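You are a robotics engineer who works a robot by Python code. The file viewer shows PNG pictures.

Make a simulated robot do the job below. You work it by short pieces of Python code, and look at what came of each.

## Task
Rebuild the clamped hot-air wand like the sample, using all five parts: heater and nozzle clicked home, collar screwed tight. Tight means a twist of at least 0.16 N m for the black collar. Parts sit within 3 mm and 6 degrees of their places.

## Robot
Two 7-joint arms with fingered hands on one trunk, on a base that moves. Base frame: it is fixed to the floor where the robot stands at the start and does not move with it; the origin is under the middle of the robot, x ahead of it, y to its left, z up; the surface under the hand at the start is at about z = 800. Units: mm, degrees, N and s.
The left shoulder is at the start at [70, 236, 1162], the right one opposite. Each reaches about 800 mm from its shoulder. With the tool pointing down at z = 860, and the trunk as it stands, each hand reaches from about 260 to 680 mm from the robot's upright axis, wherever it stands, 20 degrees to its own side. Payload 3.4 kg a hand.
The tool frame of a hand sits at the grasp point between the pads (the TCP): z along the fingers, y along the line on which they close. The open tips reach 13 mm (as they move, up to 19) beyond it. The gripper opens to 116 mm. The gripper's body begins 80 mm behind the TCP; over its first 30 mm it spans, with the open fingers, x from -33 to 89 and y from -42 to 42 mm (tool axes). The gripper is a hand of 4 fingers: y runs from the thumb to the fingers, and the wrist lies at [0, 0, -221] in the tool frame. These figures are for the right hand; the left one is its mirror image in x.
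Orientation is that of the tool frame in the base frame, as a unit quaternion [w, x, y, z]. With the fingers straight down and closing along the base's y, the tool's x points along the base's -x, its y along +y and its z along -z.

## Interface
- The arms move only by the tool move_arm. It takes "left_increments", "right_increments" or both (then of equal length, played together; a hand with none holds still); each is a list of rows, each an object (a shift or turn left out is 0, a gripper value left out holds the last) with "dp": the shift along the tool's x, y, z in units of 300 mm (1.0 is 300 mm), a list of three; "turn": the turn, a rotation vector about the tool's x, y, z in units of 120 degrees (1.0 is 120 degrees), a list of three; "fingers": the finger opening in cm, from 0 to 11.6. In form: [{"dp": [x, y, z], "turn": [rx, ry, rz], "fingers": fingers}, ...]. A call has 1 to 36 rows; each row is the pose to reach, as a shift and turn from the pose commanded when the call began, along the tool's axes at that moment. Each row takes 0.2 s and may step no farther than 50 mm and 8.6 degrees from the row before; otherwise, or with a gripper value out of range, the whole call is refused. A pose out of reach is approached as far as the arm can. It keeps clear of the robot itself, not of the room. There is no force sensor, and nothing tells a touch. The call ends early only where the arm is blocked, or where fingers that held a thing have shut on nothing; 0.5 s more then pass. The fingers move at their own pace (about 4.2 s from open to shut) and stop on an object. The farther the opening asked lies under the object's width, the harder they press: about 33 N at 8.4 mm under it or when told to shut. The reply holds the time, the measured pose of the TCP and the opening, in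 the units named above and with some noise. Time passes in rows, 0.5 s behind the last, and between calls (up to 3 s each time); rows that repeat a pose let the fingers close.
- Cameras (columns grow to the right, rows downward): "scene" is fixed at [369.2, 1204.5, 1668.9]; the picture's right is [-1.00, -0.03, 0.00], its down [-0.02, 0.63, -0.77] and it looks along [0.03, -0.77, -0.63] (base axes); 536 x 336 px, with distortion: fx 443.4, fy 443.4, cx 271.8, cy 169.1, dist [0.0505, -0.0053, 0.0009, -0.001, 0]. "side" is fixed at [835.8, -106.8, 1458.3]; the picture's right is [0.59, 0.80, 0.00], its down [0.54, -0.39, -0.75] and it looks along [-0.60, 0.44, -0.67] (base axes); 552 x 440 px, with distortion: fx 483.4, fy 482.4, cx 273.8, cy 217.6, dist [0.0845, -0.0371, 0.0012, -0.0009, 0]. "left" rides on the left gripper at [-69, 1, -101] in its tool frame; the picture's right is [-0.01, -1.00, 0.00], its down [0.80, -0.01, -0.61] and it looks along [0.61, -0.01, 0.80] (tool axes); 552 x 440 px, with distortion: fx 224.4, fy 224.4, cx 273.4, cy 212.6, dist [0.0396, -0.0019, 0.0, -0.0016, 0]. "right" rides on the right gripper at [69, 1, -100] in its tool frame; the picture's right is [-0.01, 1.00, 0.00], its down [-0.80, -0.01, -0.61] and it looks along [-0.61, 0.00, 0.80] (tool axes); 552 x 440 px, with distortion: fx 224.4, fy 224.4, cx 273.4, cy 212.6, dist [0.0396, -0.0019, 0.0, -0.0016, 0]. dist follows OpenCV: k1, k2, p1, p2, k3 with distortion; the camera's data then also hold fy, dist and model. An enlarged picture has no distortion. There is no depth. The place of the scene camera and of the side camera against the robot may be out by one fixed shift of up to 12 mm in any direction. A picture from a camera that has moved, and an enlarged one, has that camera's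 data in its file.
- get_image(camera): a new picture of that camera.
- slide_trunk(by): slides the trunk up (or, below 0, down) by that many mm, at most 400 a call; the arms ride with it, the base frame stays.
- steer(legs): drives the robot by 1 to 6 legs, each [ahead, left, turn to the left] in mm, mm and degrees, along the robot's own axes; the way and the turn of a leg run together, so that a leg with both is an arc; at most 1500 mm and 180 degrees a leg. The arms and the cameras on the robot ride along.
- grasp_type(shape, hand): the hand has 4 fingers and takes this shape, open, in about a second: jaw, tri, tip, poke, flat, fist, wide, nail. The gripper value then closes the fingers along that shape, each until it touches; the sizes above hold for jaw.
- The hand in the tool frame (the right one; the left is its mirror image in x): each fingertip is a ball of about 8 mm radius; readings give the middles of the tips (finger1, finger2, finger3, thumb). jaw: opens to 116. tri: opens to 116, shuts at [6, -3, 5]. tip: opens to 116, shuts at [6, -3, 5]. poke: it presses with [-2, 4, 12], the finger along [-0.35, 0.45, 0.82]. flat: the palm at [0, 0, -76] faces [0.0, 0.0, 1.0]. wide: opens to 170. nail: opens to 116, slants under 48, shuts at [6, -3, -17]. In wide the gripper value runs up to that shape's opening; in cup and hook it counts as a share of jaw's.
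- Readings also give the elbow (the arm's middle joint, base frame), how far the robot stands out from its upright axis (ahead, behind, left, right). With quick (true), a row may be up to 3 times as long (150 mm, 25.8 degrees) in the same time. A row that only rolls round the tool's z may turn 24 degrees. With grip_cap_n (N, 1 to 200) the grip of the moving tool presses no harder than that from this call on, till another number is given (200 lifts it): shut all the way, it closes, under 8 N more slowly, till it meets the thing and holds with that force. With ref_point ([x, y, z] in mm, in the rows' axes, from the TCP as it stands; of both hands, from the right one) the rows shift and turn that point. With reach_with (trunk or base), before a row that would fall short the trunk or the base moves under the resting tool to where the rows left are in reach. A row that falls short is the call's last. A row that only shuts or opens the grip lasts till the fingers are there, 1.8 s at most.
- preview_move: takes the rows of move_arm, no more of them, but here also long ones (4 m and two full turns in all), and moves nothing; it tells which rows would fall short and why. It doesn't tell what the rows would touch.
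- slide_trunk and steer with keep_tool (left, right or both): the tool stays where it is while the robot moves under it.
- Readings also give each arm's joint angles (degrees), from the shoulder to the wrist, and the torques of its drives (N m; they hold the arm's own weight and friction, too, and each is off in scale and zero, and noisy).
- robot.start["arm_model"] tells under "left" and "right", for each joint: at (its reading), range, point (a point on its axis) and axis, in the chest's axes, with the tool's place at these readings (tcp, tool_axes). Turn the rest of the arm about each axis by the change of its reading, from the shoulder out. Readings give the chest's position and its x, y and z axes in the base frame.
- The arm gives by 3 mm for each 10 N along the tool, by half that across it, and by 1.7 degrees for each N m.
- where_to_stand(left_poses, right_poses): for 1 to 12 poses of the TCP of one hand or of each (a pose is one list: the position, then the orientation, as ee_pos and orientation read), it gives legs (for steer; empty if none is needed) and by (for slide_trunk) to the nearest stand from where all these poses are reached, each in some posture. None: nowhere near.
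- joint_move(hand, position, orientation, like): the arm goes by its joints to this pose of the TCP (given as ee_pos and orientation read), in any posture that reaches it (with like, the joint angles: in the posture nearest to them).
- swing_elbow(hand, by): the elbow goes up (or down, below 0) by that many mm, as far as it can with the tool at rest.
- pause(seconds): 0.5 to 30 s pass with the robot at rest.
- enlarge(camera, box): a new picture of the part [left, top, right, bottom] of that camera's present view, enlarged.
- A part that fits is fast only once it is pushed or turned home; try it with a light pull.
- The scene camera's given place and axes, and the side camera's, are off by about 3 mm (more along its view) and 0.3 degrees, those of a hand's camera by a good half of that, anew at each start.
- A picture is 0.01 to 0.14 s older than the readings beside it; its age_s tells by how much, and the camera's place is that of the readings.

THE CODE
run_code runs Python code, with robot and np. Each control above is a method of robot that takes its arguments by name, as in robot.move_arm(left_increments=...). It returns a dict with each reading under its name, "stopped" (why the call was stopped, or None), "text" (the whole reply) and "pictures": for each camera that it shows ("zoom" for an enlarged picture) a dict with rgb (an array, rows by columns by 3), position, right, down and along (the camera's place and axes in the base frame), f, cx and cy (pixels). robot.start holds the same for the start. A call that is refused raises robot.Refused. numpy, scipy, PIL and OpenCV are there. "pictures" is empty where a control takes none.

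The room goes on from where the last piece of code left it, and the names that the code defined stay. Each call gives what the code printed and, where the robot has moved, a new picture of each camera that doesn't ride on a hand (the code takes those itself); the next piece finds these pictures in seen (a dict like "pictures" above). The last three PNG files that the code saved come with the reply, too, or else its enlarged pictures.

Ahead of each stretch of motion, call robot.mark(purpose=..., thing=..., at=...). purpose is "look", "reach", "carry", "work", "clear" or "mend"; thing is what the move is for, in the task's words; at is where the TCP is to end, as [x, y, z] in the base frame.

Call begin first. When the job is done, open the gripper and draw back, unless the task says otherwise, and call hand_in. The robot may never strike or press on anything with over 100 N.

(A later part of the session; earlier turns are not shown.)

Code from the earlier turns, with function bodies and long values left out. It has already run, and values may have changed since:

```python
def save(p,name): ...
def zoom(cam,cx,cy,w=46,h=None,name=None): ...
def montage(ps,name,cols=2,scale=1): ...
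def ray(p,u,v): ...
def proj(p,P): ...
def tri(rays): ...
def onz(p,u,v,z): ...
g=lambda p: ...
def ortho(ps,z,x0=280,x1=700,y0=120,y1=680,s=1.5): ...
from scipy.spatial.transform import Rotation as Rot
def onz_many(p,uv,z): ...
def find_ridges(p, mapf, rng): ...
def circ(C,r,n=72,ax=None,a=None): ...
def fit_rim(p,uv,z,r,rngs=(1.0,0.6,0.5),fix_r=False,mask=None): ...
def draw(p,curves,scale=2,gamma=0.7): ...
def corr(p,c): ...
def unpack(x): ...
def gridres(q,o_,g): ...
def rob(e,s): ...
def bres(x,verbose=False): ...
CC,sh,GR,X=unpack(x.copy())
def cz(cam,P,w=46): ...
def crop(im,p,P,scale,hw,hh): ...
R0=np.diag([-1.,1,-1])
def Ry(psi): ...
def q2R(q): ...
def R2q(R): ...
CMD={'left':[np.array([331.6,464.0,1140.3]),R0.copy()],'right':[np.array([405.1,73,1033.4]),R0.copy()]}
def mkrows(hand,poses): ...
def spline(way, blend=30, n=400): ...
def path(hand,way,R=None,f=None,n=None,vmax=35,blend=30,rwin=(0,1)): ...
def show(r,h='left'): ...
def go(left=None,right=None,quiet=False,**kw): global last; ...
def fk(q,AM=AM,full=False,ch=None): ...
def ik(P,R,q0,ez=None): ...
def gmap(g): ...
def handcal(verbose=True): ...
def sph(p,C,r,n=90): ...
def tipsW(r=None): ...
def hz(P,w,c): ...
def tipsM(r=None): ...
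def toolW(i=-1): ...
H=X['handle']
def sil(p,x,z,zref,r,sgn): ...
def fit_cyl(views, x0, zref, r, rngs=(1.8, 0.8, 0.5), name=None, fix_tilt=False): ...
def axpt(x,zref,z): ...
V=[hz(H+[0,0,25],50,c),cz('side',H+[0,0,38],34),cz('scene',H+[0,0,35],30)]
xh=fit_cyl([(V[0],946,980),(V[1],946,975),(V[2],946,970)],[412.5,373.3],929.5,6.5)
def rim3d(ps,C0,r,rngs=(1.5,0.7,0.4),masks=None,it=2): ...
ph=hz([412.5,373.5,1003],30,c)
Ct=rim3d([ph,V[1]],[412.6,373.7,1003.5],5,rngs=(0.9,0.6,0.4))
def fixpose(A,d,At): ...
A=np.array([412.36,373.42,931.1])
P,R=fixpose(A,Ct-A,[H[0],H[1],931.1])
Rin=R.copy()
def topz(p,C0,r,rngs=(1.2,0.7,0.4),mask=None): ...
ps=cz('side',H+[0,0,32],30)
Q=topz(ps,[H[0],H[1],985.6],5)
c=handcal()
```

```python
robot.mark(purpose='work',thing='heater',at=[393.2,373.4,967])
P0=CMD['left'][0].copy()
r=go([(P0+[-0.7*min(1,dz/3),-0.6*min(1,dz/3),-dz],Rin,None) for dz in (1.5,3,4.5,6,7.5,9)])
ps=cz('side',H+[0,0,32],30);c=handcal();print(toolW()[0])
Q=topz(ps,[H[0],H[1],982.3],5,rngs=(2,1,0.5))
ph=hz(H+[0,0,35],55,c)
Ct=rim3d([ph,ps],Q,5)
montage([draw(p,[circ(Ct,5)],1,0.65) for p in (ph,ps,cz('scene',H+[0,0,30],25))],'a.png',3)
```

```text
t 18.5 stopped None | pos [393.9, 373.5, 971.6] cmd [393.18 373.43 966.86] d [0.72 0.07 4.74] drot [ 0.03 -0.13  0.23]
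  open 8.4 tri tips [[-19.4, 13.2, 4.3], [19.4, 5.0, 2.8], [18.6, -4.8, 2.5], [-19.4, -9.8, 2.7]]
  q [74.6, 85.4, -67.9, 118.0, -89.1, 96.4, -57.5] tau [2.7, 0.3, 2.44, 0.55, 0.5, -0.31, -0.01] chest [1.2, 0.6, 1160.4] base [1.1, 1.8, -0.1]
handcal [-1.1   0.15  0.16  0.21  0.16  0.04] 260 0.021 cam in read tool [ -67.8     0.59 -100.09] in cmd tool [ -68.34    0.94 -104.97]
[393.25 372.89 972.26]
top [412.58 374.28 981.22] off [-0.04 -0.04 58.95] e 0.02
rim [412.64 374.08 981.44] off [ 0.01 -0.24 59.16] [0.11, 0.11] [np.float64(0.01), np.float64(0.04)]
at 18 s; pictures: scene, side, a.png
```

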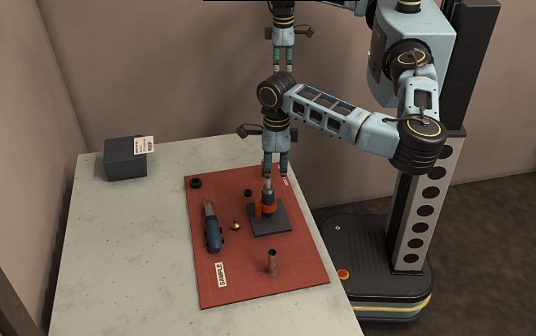

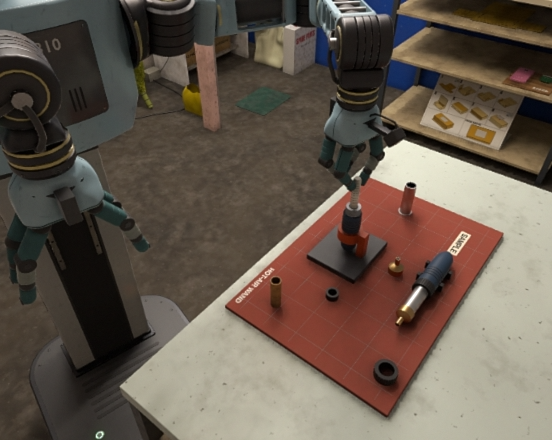

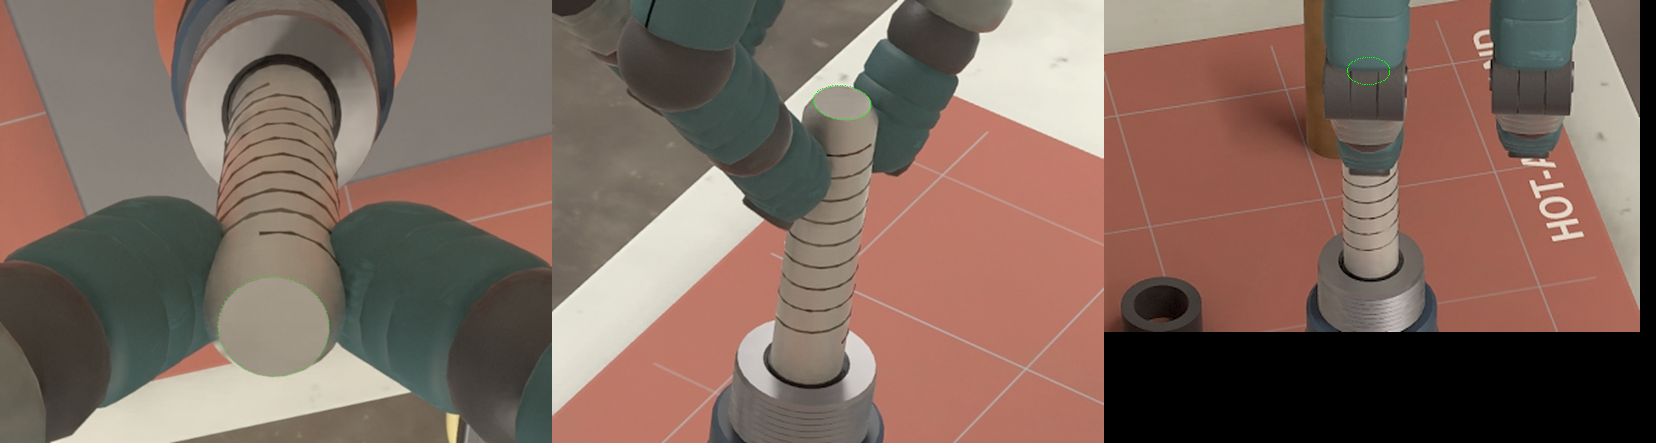

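```python
robot.mark(purpose='work',thing='heater',at=[393.2,373.6,972.8])
r=go([((393.2,373.6,z),Rin,None) for z in (969.5,971.5,972.8)])
ps=cz('side',H+[0,0,32],30);c=handcal();print(toolW()[0])
Q=topz(ps,[H[0],H[1],981.8],5,rngs=(1.5,1,0.5))
ph=hz(H+[0,0,35],55,c)
Ct=rim3d([ph,ps],Q,5)
montage([draw(p,[circ(Ct,5)],1,0.65) for p in (ph,ps,cz('scene',H+[0,0,30],25))],'a.png',3)
```

```text
t 19.3 stopped None | pos [394.0, 372.8, 972.0] cmd [393.2 373.6 972.8] d [ 0.8 -0.8 -0.8] drot [-0.08  0.1   0.12]
  open 8.4 tri tips [[-19.4, 12.0, 4.6], [19.4, 5.0, 2.8], [18.6, -4.8, 2.5], [-19.1, -11.4, 2.8]]
  q [74.7, 85.3, -67.7, 117.9, -88.7, 96.9, -57.6] tau [7.28, 2.73, 6.36, -0.65, -0.14, -0.03, 0.01] chest [2.0, 1.4, 1159.7] base [1.1, 1.8, -0.1]
handcal [-0.86  0.82  0.25  0.09  0.09  0.24] 262 0.022 cam in read tool [ -67.85    1.6  -100.54] in cmd tool [-68.82   1.06 -99.62]
[393.3 373.2 973.2]
top [412.63 374.32 981.24] off [ 0.    0.   58.96] e 0.02
rim [412.61 374.24 981.33] off [-0.02 -0.09 59.06] [0.08, 0.08] [np.float64(0.0), np.float64(0.04)]
at 19 s; pictures: scene, side, a.png
```

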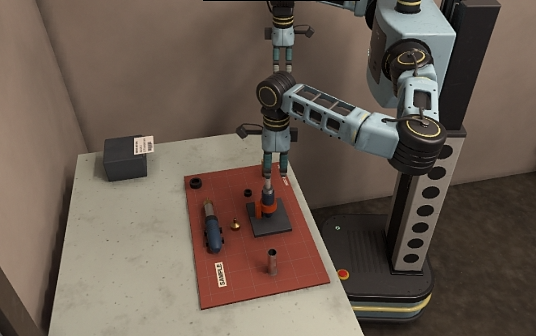

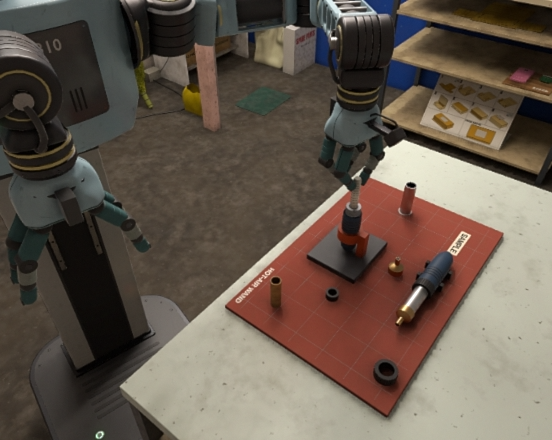

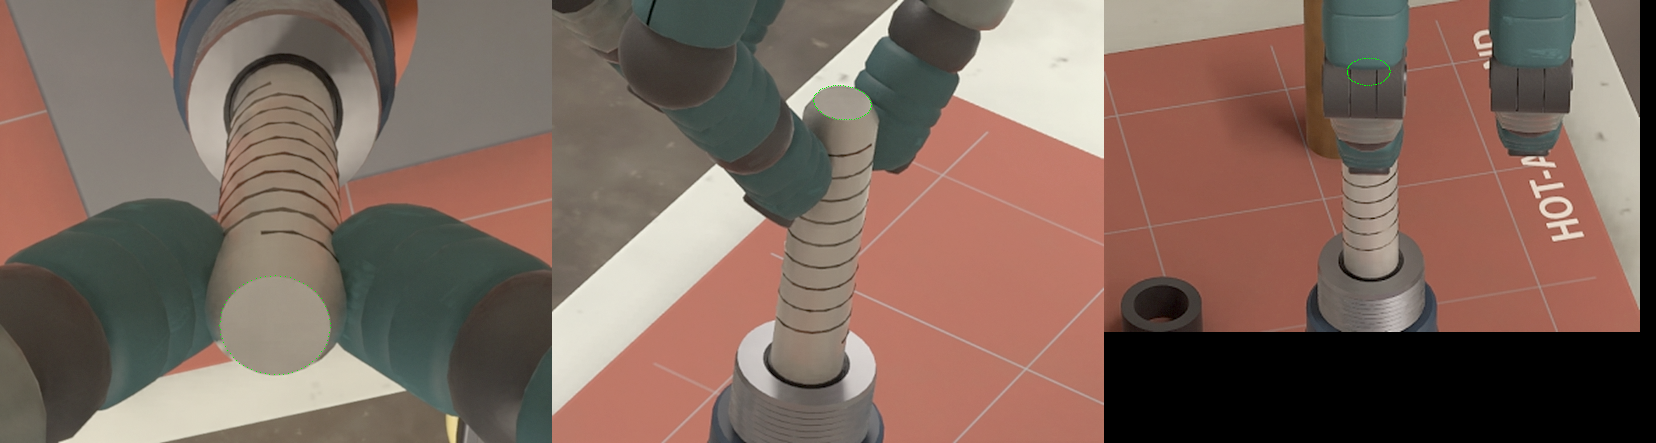

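```python
robot.mark(purpose='clear',thing='heater',at=[393.2,373.6,1003])
P0=CMD['left'][0].copy()
r=go([(P0+[0,0,-0.7],Rin,30)])
print(r['left_opening'])
if r['left_opening']>24:
    robot.mark(purpose='reach',thing='sleeve',at=[411.6,198.1,861])
    L=path('left',[(393.2,373.6,1012),(404,270,1000),(411.6,198.1,925),(411.6,198.1,861)],R=R0,f=30,n=16,blend=[20,40,35])
    print(np.array([l[0] for l in L]))
    r=go(L)
    c=handcal();P,R=toolW();pc=P+R@[-18.6,0,4.5];print('pinch',pc,X['sleeve'])
    montage([draw(p,[circ(X['sleeve'],9.1)],1,0.65) for p in (hz(pc,70,c),cz('side',pc,30),cz('scene',pc,25))],'a.png',3)
```

```text
t 20.4 stopped None | pos [394.1, 372.9, 972.3] cmd [393.2 373.6 972.1] d [ 0.9 -0.7  0.2] drot [-0.2   0.1   0.11]
  open 29.6 tri tips [[-20.1, 22.7, 5.8], [18.6, 21.5, 5.2], [19.6, -21.6, 5.4], [-19.1, -23.3, 5.2]]
  q [74.7, 85.3, -67.6, 117.8, -88.7, 97.0, -57.6] tau [6.45, 2.22, 5.9, -0.35, -0.04, -0.12, 0.0] chest [2.1, 1.3, 1159.8] base [1.1, 1.8, -0.1]
29.6
[[ 393.2   373.6   974.96]
 [ 393.2   373.6   983.44]
 [ 393.24  373.2   997.18]
 [ 394.46  361.49 1009.65]
 [ 396.79  339.16 1008.01]
 [ 399.44  313.72 1005.06]
 [ 402.28  286.54  999.53]
 [ 404.99  260.69  986.75]
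 [ 407.28  238.99  967.66]
 [ 409.31  219.76  947.49]
 [ 410.8   205.68  926.1 ]
 [ 411.48  199.22  904.56]
 [ 411.6   198.1   886.1 ]
 [ 411.6   198.1   872.34]
 [ 411.6   198.1   863.86]
 [ 411.6   198.1   861.  ]]
t 24.0 stopped None | pos [412.0, 198.5, 862.6] cmd [411.6 198.1 861. ] d [0.4 0.4 1.6] drot [ 0.23  0.11 -0.  ]
  open 30.0 tri tips [[-20.1, 22.7, 5.8], [19.2, 23.5, 4.6], [19.6, -21.6, 5.4], [-19.1, -23.3, 5.2]]
  q [65.9, 55.8, -77.5, 117.3, -105.5, 89.4, -29.7] tau [9.02, 1.9, 5.64, 1.39, -0.15, -0.17, 0.0] chest [3.3, 0.4, 1162.8] base [1.1, 1.8, -0.1]
handcal [0.77 1.15 1.02 0.06 0.18 0.19] 115 0.02 cam in read tool [-68.47   1.75 -99.85] in cmd tool [ -69.07    1.75 -101.32]
pinch [430.55 198.76 858.63] [430.03 197.69 868.25]
at 24 s; pictures: scene, side, a.png
```

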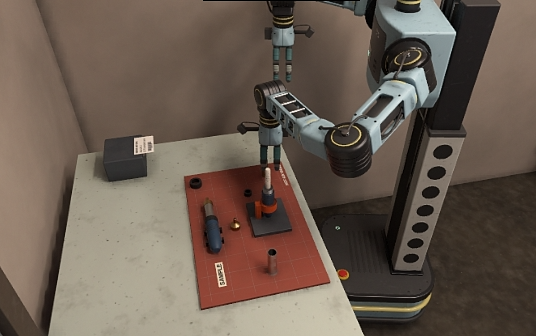

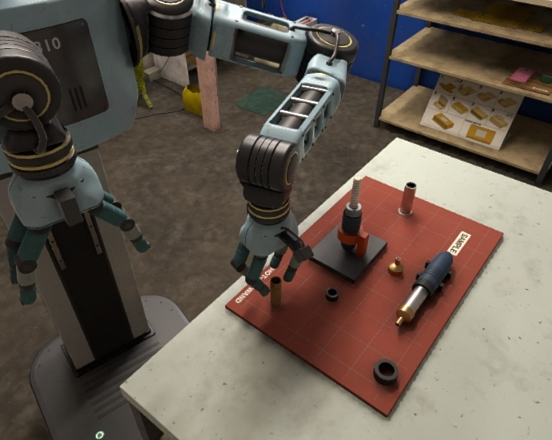

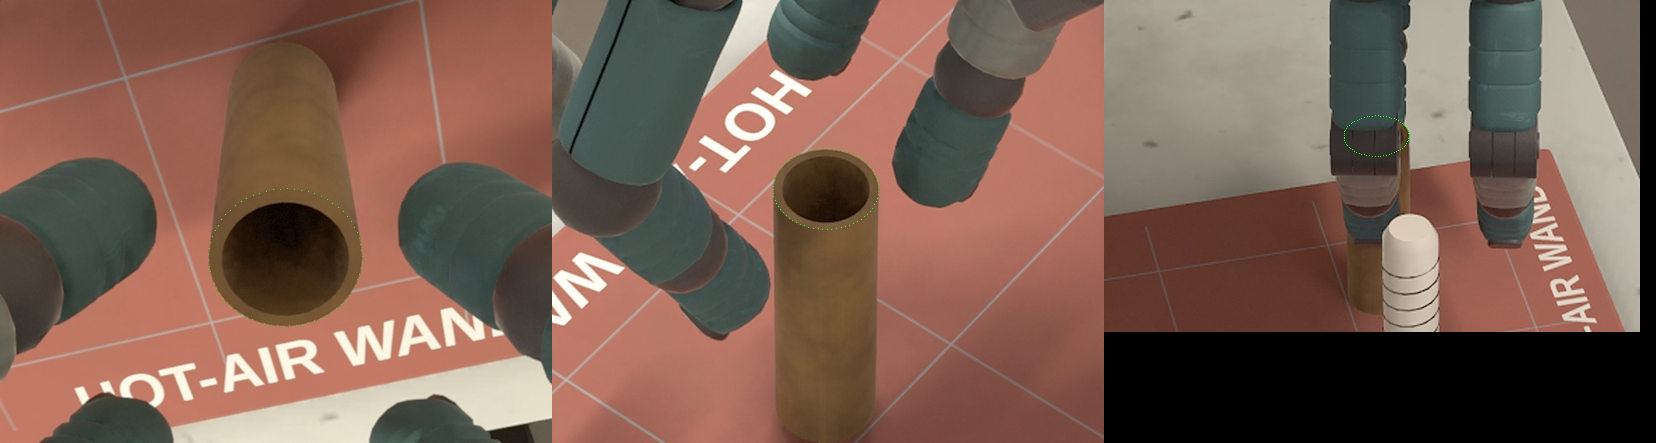

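```python
P=np.array([411.25,197.25,861])
r=go([(P,R0,30),(P,R0,0),(P,R0,0)],grip_cap_n=10)
c=handcal();P,R=toolW();pc=P+R@[-18.6,0,4.5];print('pinch',pc)
V=[hz(pc,70,c),cz('side',pc-[0,0,15],30),cz('scene',pc,25)]
Cs=rim3d(V[:2],X['sleeve'],7.5,rngs=(0.9,0.6,0.4));print(Cs-X['sleeve'])
montage([draw(p,[circ(X['sleeve'],9.1),circ(X['sleeve']-[0,0,58],9.1)],1,0.65) for p in V],'a.png',3)
```

```text
t 26.0 stopped None | pos [411.6, 198.0, 861.3] cmd [411.25 197.25 861.  ] d [0.35 0.75 0.3 ] drot [0.11 0.   0.  ]
  open 8.9 tri tips [[-19.1, 13.9, 4.9], [18.6, 7.4, 5.2], [18.7, -3.6, 4.7], [-19.1, -13.6, 3.4]]
  q [65.9, 55.7, -77.6, 117.2, -105.6, 89.3, -29.7] tau [9.52, 1.48, 5.68, 1.13, -0.08, -0.09, 0.01] chest [3.2, 0.4, 1162.8] base [1.1, 1.8, -0.1]
handcal [-0.21  0.69  0.03  0.15  0.15  0.16] 106 0.008 cam in read tool [ -68.99    1.59 -100.33] in cmd tool [ -69.34    2.14 -100.63]
pinch [430.53 198.29 857.91]
rim [428.36 198.33 866.43] off [  15.73 -175.99  -55.84] [0.02, 0.02] [np.float64(0.18), np.float64(0.16)]
[-1.68  0.64 -1.82]
at 26 s; pictures: scene, side, a.png
```

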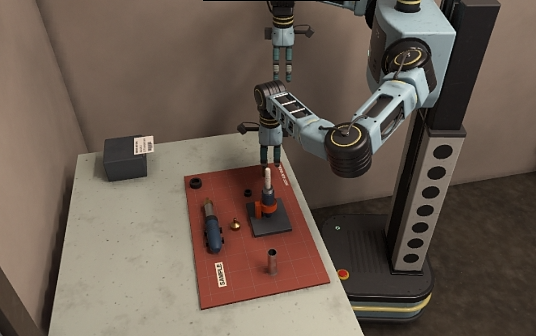

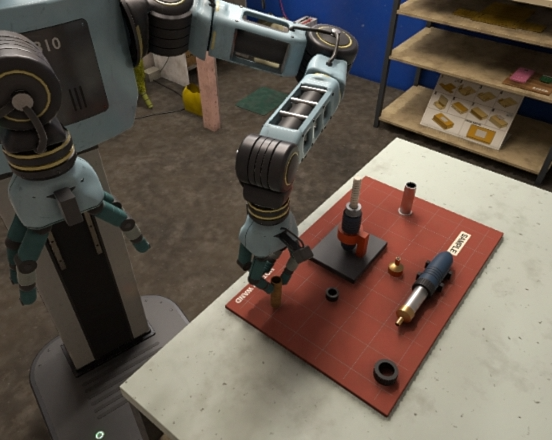

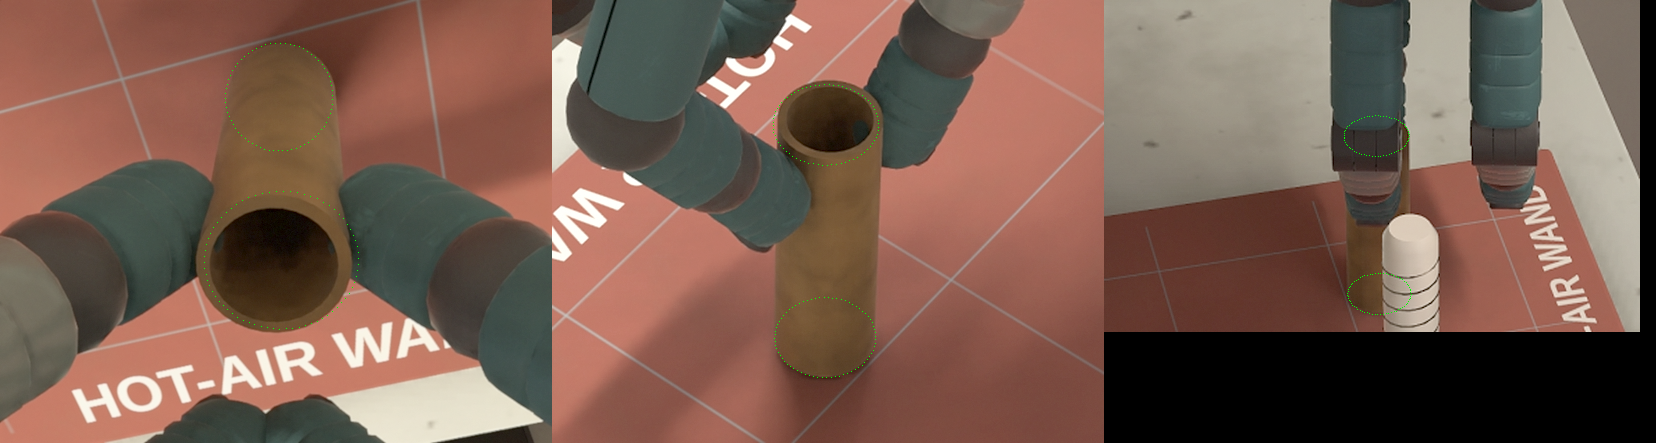

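```python
robot.mark(purpose='carry',thing='sleeve',at=[394.8,374.8,974])
P0=CMD['left'][0].copy();Rs=Rot.from_euler('x',0.8,degrees=True).as_matrix()@R0
L=path('left',[P0+[0,0,50],(402,300,1052),(394.8,374.8,1052),(394.8,374.8,1039)],R=Rs,n=17,blend=[30,45,12])
print(np.array([l[0] for l in L]))
r=go(L)
c=handcal();P,R=toolW();pc=P+R@[-18.6,0,4.5];print('pinch',pc)
HT=H+[0,0,59]
V=[hz(HT+[0,0,35],60,c),cz('side',HT+[0,0,30],34),cz('scene',HT+[0,0,25],28)]
xs=fit_cyl([(V[0],992,1025),(V[1],992,1020),(V[2],992,1015)],H[:2],989,9.1,rngs=(2.5,1.2,0.6,0.5))
montage([draw(p,[circ(HT,5),circ(axpt(xs,989,989),9.1),circ(axpt(xs,989,1047),9.1)],2,0.65)[:,280:830] for p in V],'a.png',3)
```

```text
[[ 411.25  197.25  863.56]
 [ 411.25  197.25  871.15]
 [ 411.25  197.29  883.5 ]
 [ 411.08  199.16  900.08]
 [ 410.5   205.58  919.49]
 [ 409.38  217.98  939.45]
 [ 408.01  233.19  960.31]
 [ 406.57  249.21  982.31]
 [ 405.1   265.52 1004.69]
 [ 403.6   282.14 1026.22]
 [ 401.76  302.02 1042.49]
 [ 399.7   323.88 1050.72]
 [ 397.75  344.2  1052.  ]
 [ 396.14  360.83 1052.  ]
 [ 395.05  372.21 1048.56]
 [ 394.81  374.74 1041.56]
 [ 394.8   374.8  1039.  ]]
t 29.9 stopped None | pos [394.7, 375.2, 1039.7] cmd [ 394.8  374.8 1039. ] d [-0.1  0.4  0.7] drot [-0.11  0.23  0.  ]
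  open 8.9 tri tips [[-19.1, 13.9, 4.9], [18.6, 7.4, 5.2], [18.7, -3.6, 4.7], [-19.1, -13.6, 3.4]]
  q [82.0, 81.7, -62.7, 113.7, -83.6, 108.7, -57.4] tau [6.49, 1.56, 5.39, -0.66, -0.13, -0.16, -0.05] chest [2.6, 1.6, 1160.2] base [1.1, 1.8, -0.1]
handcal [ 0.05 -0.68 -1.74  0.03  0.12  0.18] 295 0.021 cam in read tool [ -68.54    1.23 -101.03] in cmd tool [ -68.85    1.84 -101.44]
pinch [ 413.33  375.16 1036.85]
axis at z=989.0 [413.  374.6] off [0.37 0.28] tilt deg [-0.05  0.73] r 9.06 [(50, 0.02), (49, 0.13), (50, 0.04)]
at 30 s; pictures: scene, side, a.png
```

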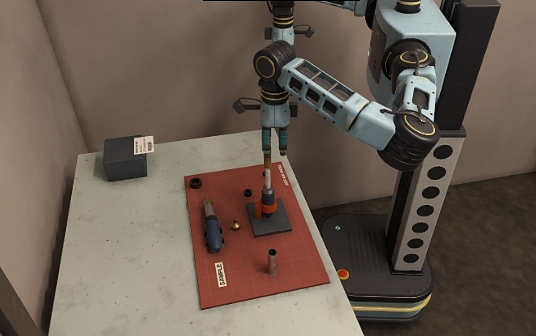

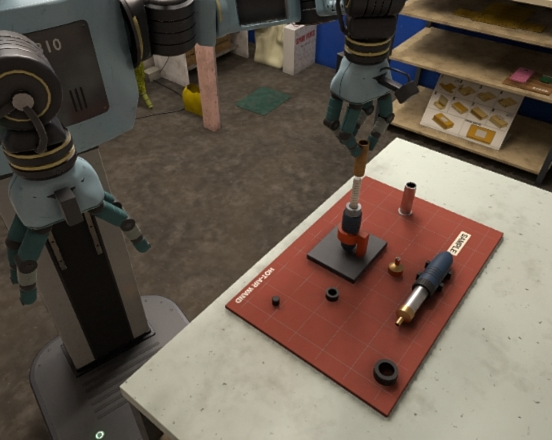

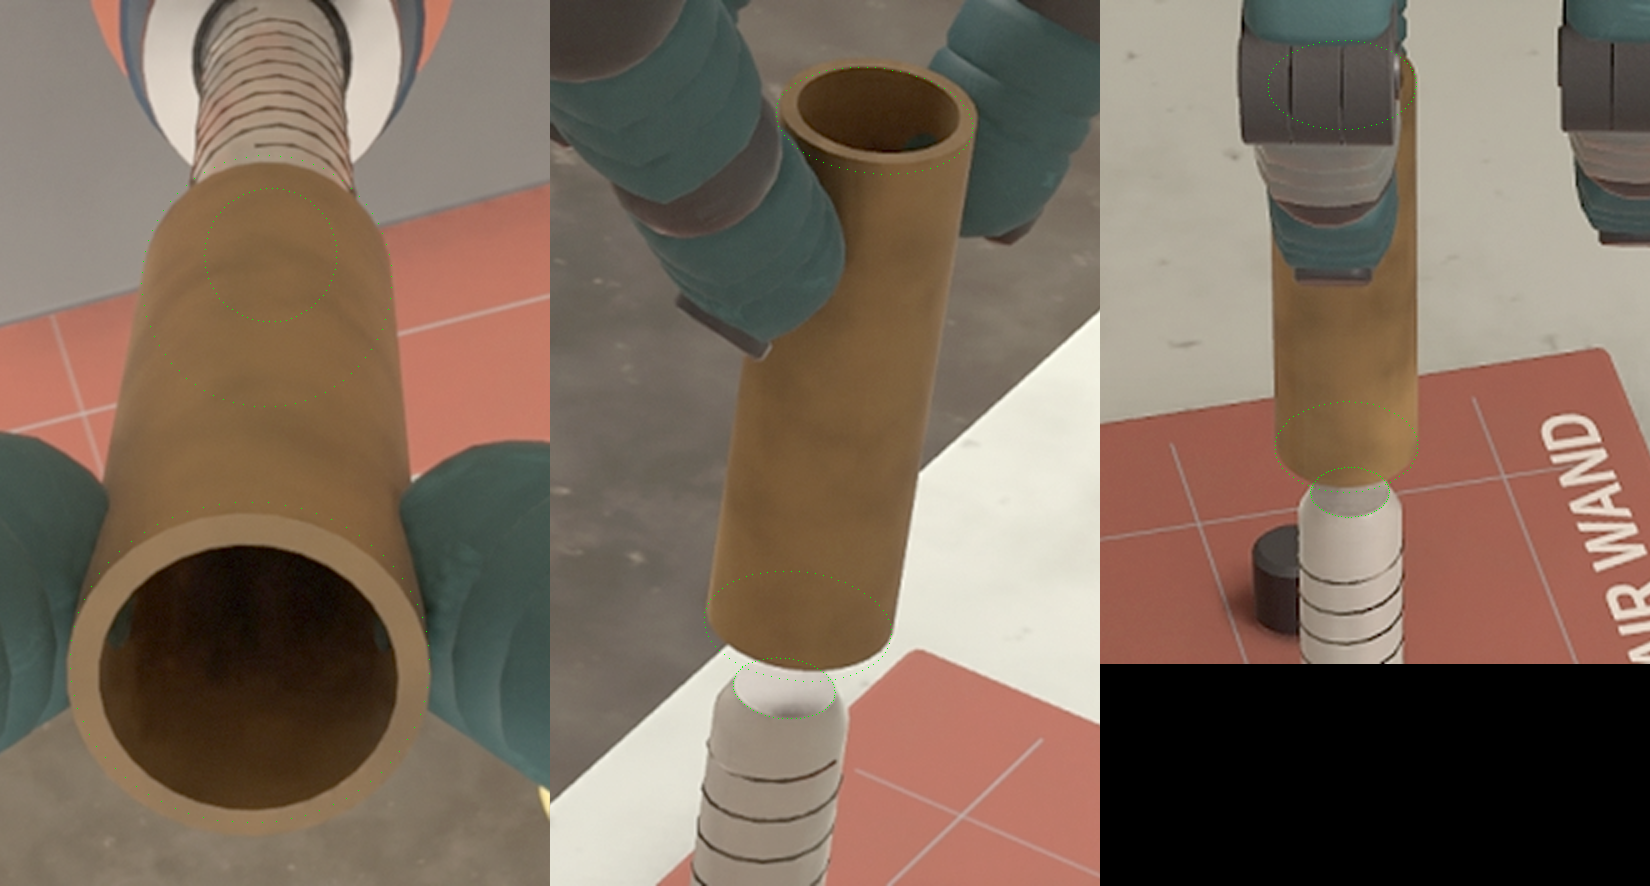

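```python
A=axpt(xs,989,989.7)
P,R=fixpose(A,[xs[2],xs[3],1],[H[0],H[1],989.7]);print(P)
r=go([(P+[0,0,-dz],R,None) for dz in (2,5.5,9.5,14,20,28,37,46,54,60,64,66.8)])
c=handcal();print(toolW()[0])
V=[hz(H+[0,0,35],60,c),cz('side',H+[0,0,30],34),cz('scene',H+[0,0,25],28)]
xs2=fit_cyl([(V[0],930,960),(V[1],932,955),(V[2],930,948)],H[:2],922.3,9.1,rngs=(1.2,0.6,0.5))
montage([draw(p,[circ(HT,5),circ(axpt(xs2,922.3,922.3),9.1),circ(axpt(xs2,922.3,980.3),9.1)],2,0.65)[:,280:830] for p in V],'a.png',3)
```

```text
[ 394.47  373.88 1039.01]
t 32.7 stopped None | pos [394.5, 374.3, 972.5] cmd [394.47 373.88 972.21] d [0.03 0.42 0.29] drot [-0.04 -0.05 -0.  ]
  open 8.8 tri tips [[-19.1, 13.9, 4.9], [18.6, 7.4, 5.2], [18.7, -3.6, 4.7], [-19.0, -15.4, 3.5]]
  q [74.3, 84.5, -67.2, 117.5, -89.5, 97.7, -57.3] tau [6.15, 2.54, 5.67, -0.06, -0.07, -0.21, 0.0] chest [2.5, 1.6, 1160.2] base [1.1, 1.8, -0.1]
handcal [-0.82  1.4  -1.05  0.16  0.13  0.11] 265 0.021 cam in read tool [ -68.98    0.72 -100.56] in cmd tool [ -68.93    1.2  -100.89]
[394.99 373.88 973.66]
axis at z=922.3 [412.93 375.32] off [0.3 1. ] tilt deg [ 0.62 -2.21] r 9.05 [(50, 0.02), (50, 0.06), (50, 0.11)]
at 33 s; pictures: scene, side, a.png
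```

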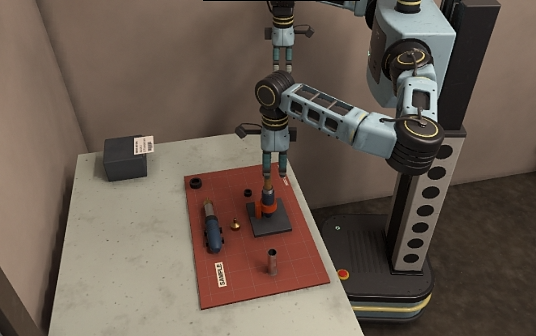

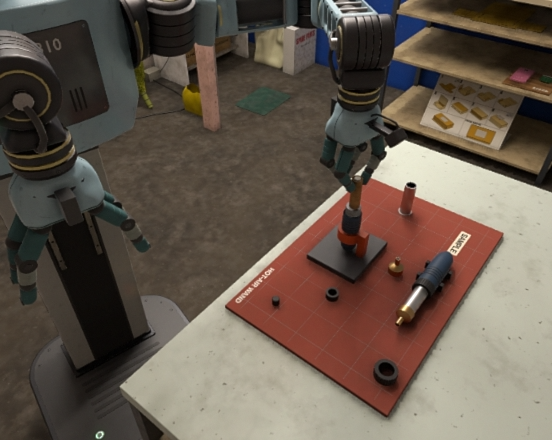

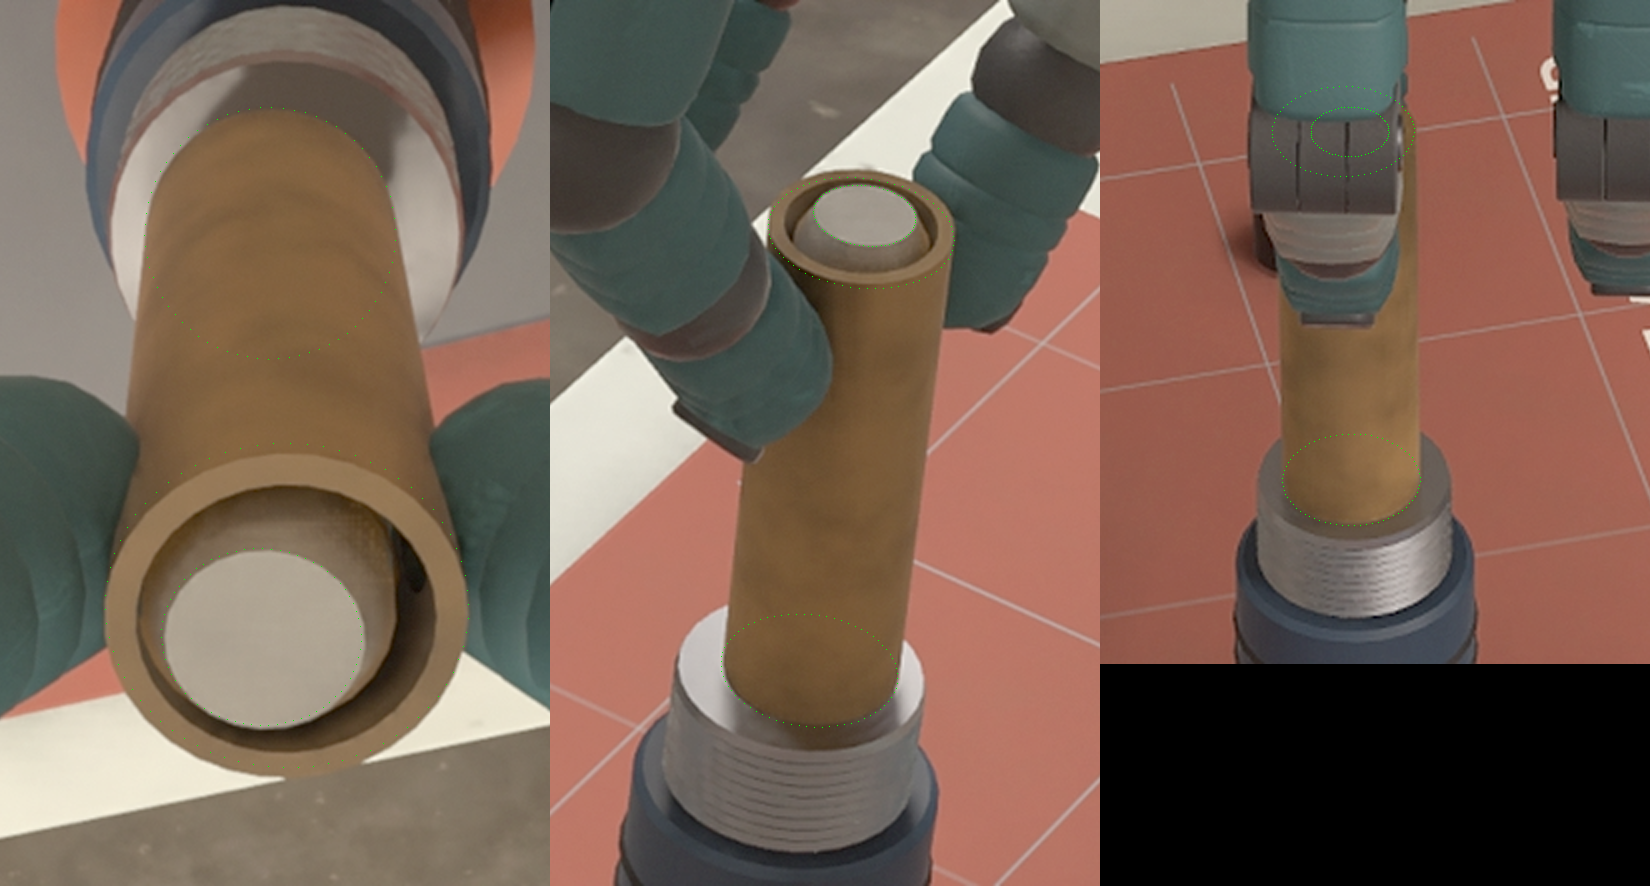

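```python
sq=[(394,374,1012),(385,480,990),(378,546,930),(378,546,873),(378,546,930),(388,440,1062),(394,374,1062),(394,374,985),(394,374,1020),(627,248,880),(627,248,825)]
print(robot.preview_move(left_increments=mkrows('left',[(P,Ry(0),None) for P in sq]))['text'])
robot.mark(purpose='clear',thing='sleeve',at=[394.5,373.9,1003])
P0=CMD['left'][0].copy()
r=go([(P0,CMD['left'][1],34)])
if r['left_opening']>28:
    robot.mark(purpose='reach',thing='steel tube',at=[378,546.3,873])
    L=path('left',[(394.5,373.9,1012),(385,475,1000),(378,546.3,935),(378,546.3,873)],R=R0,f=34,n=16,blend=[20,40,35])
    r=go(L)
    c=handcal();P,R=toolW();pc=P+R@[-18.6,0,4.5];print('pinch',pc,X['tube'])
    montage([draw(p,[circ(X['tube'],11)],1,0.65) for p in (hz(pc,70,c),cz('side',pc,30),cz('scene',pc,25))],'a.png',3)
    V=[cz('side',H+[0,0,30],34),cz('scene',H+[0,0,30],28)]
    Cs=rim3d(V,H+[0,0.5,58],9.1,rngs=(1.2,0.7,0.4))
    xs2=fit_cyl([(V[0],926,975),(V[1],926,975)],H[:2],922.3,9.1,rngs=(1.5,0.6,0.5))
    montage([draw(p,[circ(Cs,9.1),circ(axpt(xs2,922.3,922.3),9.1)],2,0.65)[:,280:830] for p in V],'b.png',2)
```

```text
every row is in reach
left fingertips at the last pose, as now bent (base frame): [[646.0, 262.0, 821.0], [608.0, 255.0, 821.0], [608.0, 244.0, 821.0], [646.0, 233.0, 821.0]]
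t 33.8 stopped None | pos [394.4, 374.1, 972.3] cmd [394.47 373.88 972.21] d [-0.07  0.22  0.09] drot [-0.04 -0.05 -0.  ]
  open 34.5 tri tips [[-18.5, 25.3, 4.1], [19.3, 24.1, 4.6], [18.7, -23.5, 4.6], [-18.7, -25.4, 4.6]]
  q [74.3, 84.5, -67.2, 117.5, -89.5, 97.7, -57.3] tau [6.66, 2.07, 5.71, -0.39, -0.09, -0.08, 0.01] chest [2.5, 1.6, 1160.2] base [1.1, 1.8, -0.1]
t 37.4 stopped None | pos [376.9, 544.4, 873.9] cmd [378.  546.3 873. ] d [-1.1 -1.9  0.9] drot [ 0.   -0.11 -0.  ]
  open 34.6 tri tips [[-18.5, 25.3, 4.1], [18.4, 25.6, 5.0], [20.0, -24.8, 5.0], [-18.7, -25.4, 4.6]]
  q [61.9, 94.5, -74.8, 93.6, -88.8, 76.9, -90.7] tau [4.84, 5.99, 5.89, -0.32, -0.07, -0.17, 0.04] chest [2.4, 2.0, 1160.2] base [1.1, 1.8, -0.1]
handcal [-0.64 -0.17  0.51  0.08  0.08  0.11] 133 0.034 cam in read tool [ -68.56    2.03 -100.57] in cmd tool [ -67.26    0.13 -101.61]
pinch [395.45 545.44 870.75] [396.54 546.28 878.22]
rim [412.97 375.38 980.26] off [ 0.35  1.05 57.98] [0.07, 0.07] [np.float64(0.03), np.float64(0.12)]
axis at z=922.3 [412.84 375.58] off [0.21 1.26] tilt deg [ 0.28 -0.23] r 9.05 [(50, 0.02), (50, 0.09)]
at 37 s; pictures: scene, side, a.png, b.png
```

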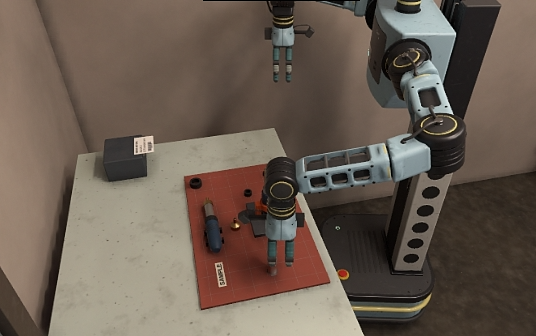

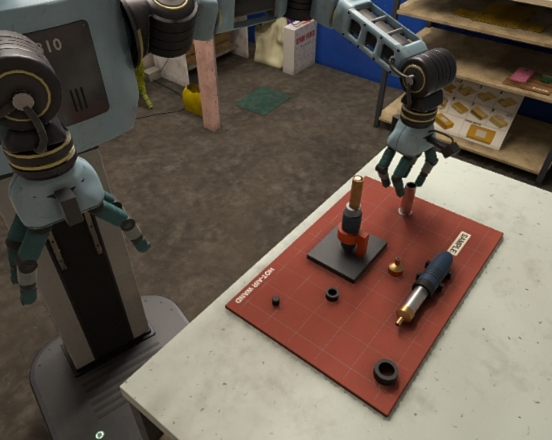

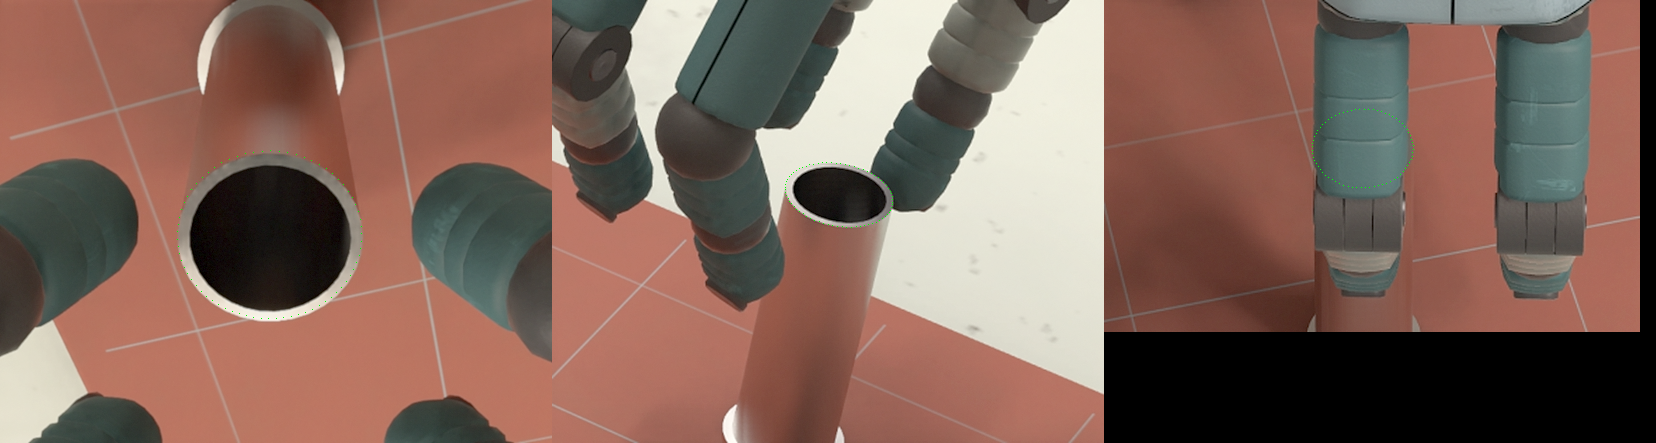

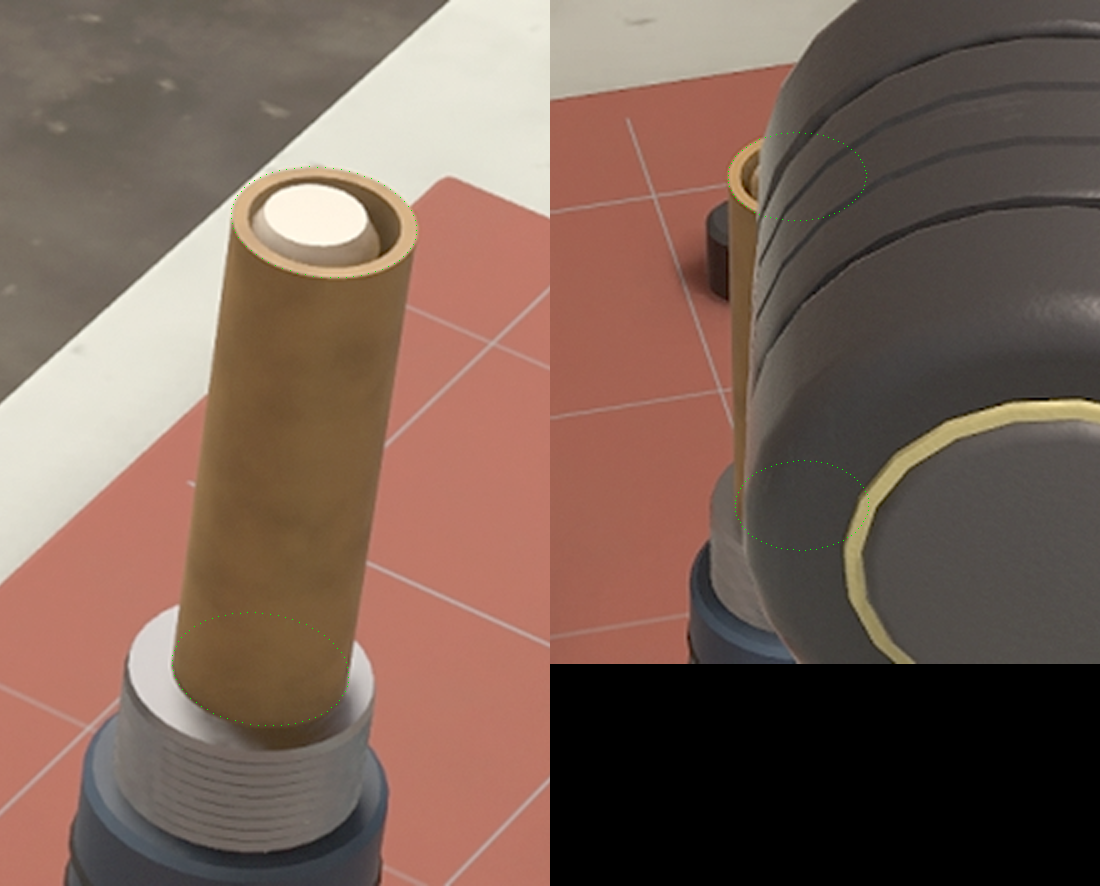

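```python
P=np.array([379.1,547.0,872.3])
r=go([(P,R0,34),(P,R0,0),(P,R0,0)],grip_cap_n=10)
c=handcal();P,R=toolW();pc=P+R@[-18.6,0,4.5];print('pinch',pc)
V=[hz(pc,70,c),cz('side',pc-[0,0,20],30),cz('scene',pc-[0,0,20],25)]
montage([draw(p,[circ(X['tube'],11),circ(X['tube']-[0,0,66.5],13)],1,0.65) for p in V],'a.png',3)
sq=[(378,546,930),(388,440,1062),(394,374,1062),(394,374,985),(394,374,1020),(627,248,880),(627,248,825)]
print(robot.preview_move(left_increments=mkrows('left',[(P,Ry(0),None) for P in sq]))['text'])
```

```text
t 40.3 stopped None | pos [379.0, 545.7, 873.3] cmd [379.1 547.  872.3] d [-0.1 -1.3  1. ] drot [ 0.   -0.11  0.  ]
  open 10.0 tri tips [[-18.9, 18.3, 3.5], [18.8, 7.5, 5.3], [18.7, -3.3, 3.9], [-19.5, -13.6, 4.2]]
  q [61.8, 94.0, -74.8, 93.0, -88.9, 76.9, -90.9] tau [5.47, 5.33, 6.36, -0.63, -0.06, -0.1, 0.02] chest [2.4, 2.1, 1160.2] base [1.1, 1.8, -0.1]
handcal [-0.92 -0.35 -0.3   0.16  0.05  0.07] 121 0.014 cam in read tool [-68.28   1.75 -99.76] in cmd tool [ -67.98    0.45 -100.9 ]
pinch [397.25 546.44 869.36]
every row is in reach
left fingertips at the last pose, as now bent (base frame): [[646.0, 266.0, 821.0], [608.0, 255.0, 820.0], [608.0, 244.0, 821.0], [646.0, 234.0, 821.0]]
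at 40 s; pictures: scene, side, a.png
```

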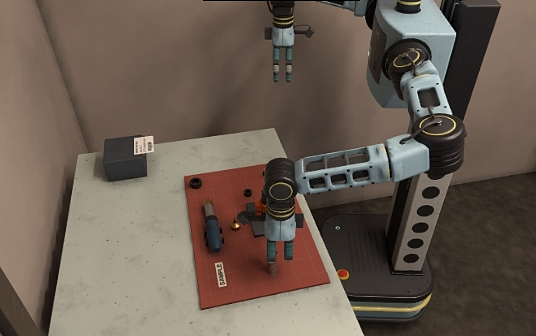

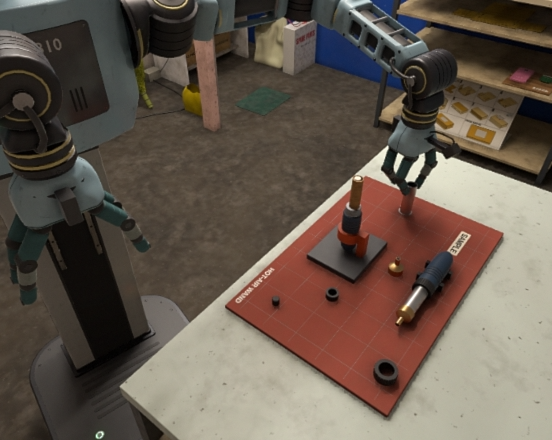

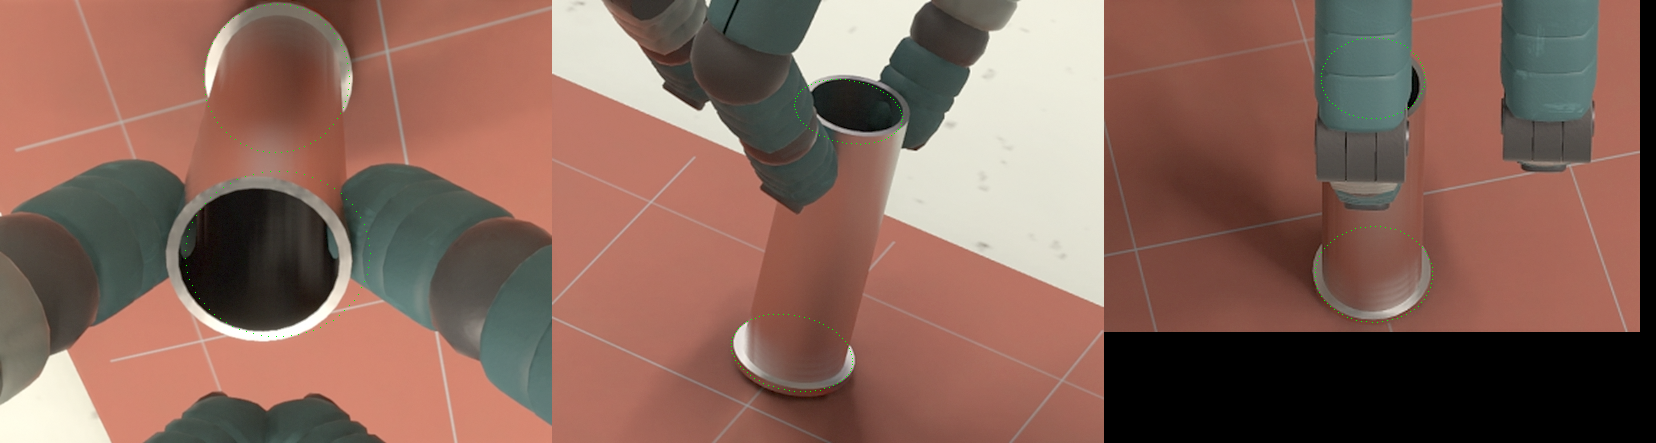

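```python
robot.mark(purpose='carry',thing='steel tube',at=[394.8,371.7,984])
P0=CMD['left'][0].copy();Rs=Rot.from_euler('x',2.0,degrees=True).as_matrix()@R0
L=path('left',[P0+[0,0,55],(388,450,1061),(395.1,372.7,1061),(395.1,372.7,1049)],R=Rs,n=17,blend=[30,45,11],rwin=(0.15,0.9))
r=go(L)
c=handcal();P,R=toolW();pc=P+R@[-18.6,0,4.5];print('pinch',pc)
V=[hz(HT+[0,0,35],60,c),cz('side',HT+[0,0,30],36),cz('scene',HT+[0,0,25],30)]
xs=fit_cyl([(V[0],1000,1035),(V[1],996,1025),(V[2],996,1020)],H[:2]+[0.3,1],988,10.9,rngs=(2.5,1.2,0.6,0.5))
montage([draw(p,[circ(Cs,9.1),circ(axpt(xs,988,989.5),13),circ(axpt(xs,988,1056),9.55)],2,0.65)[:,280:830] for p in V],'a.png',3)
```

```text
t 44.2 stopped None | pos [394.0, 374.5, 1048.0] cmd [ 395.1  372.7 1049. ] d [-1.1  1.8 -1. ] drot [-0.28  0.23  0.  ]
  open 9.9 tri tips [[-19.2, 17.4, 4.2], [19.2, 5.8, 5.4], [18.7, -3.3, 3.9], [-18.8, -15.5, 3.6]]
  q [82.0, 80.6, -61.2, 113.9, -84.1, 110.7, -56.3] tau [6.79, 1.51, 5.66, -0.45, -0.1, -0.17, 0.02] chest [2.6, 1.0, 1161.9] base [1.1, 1.8, -0.1]
handcal [-1.02 -0.02  0.09  0.15  0.14  0.09] 310 0.022 cam in read tool [ -68.78    0.12 -101.5 ] in cmd tool [ -68.08    2.38 -100.16]
pinch [ 413.01  373.78 1045.53]
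axis at z=988.0 [412.96 376.66] off [0.33 2.33] tilt deg [-0.4  -1.85] r 10.97 [(50, 0.1), (50, 0.12), (50, 0.07)]
at 44 s; pictures: scene, side, a.png
```

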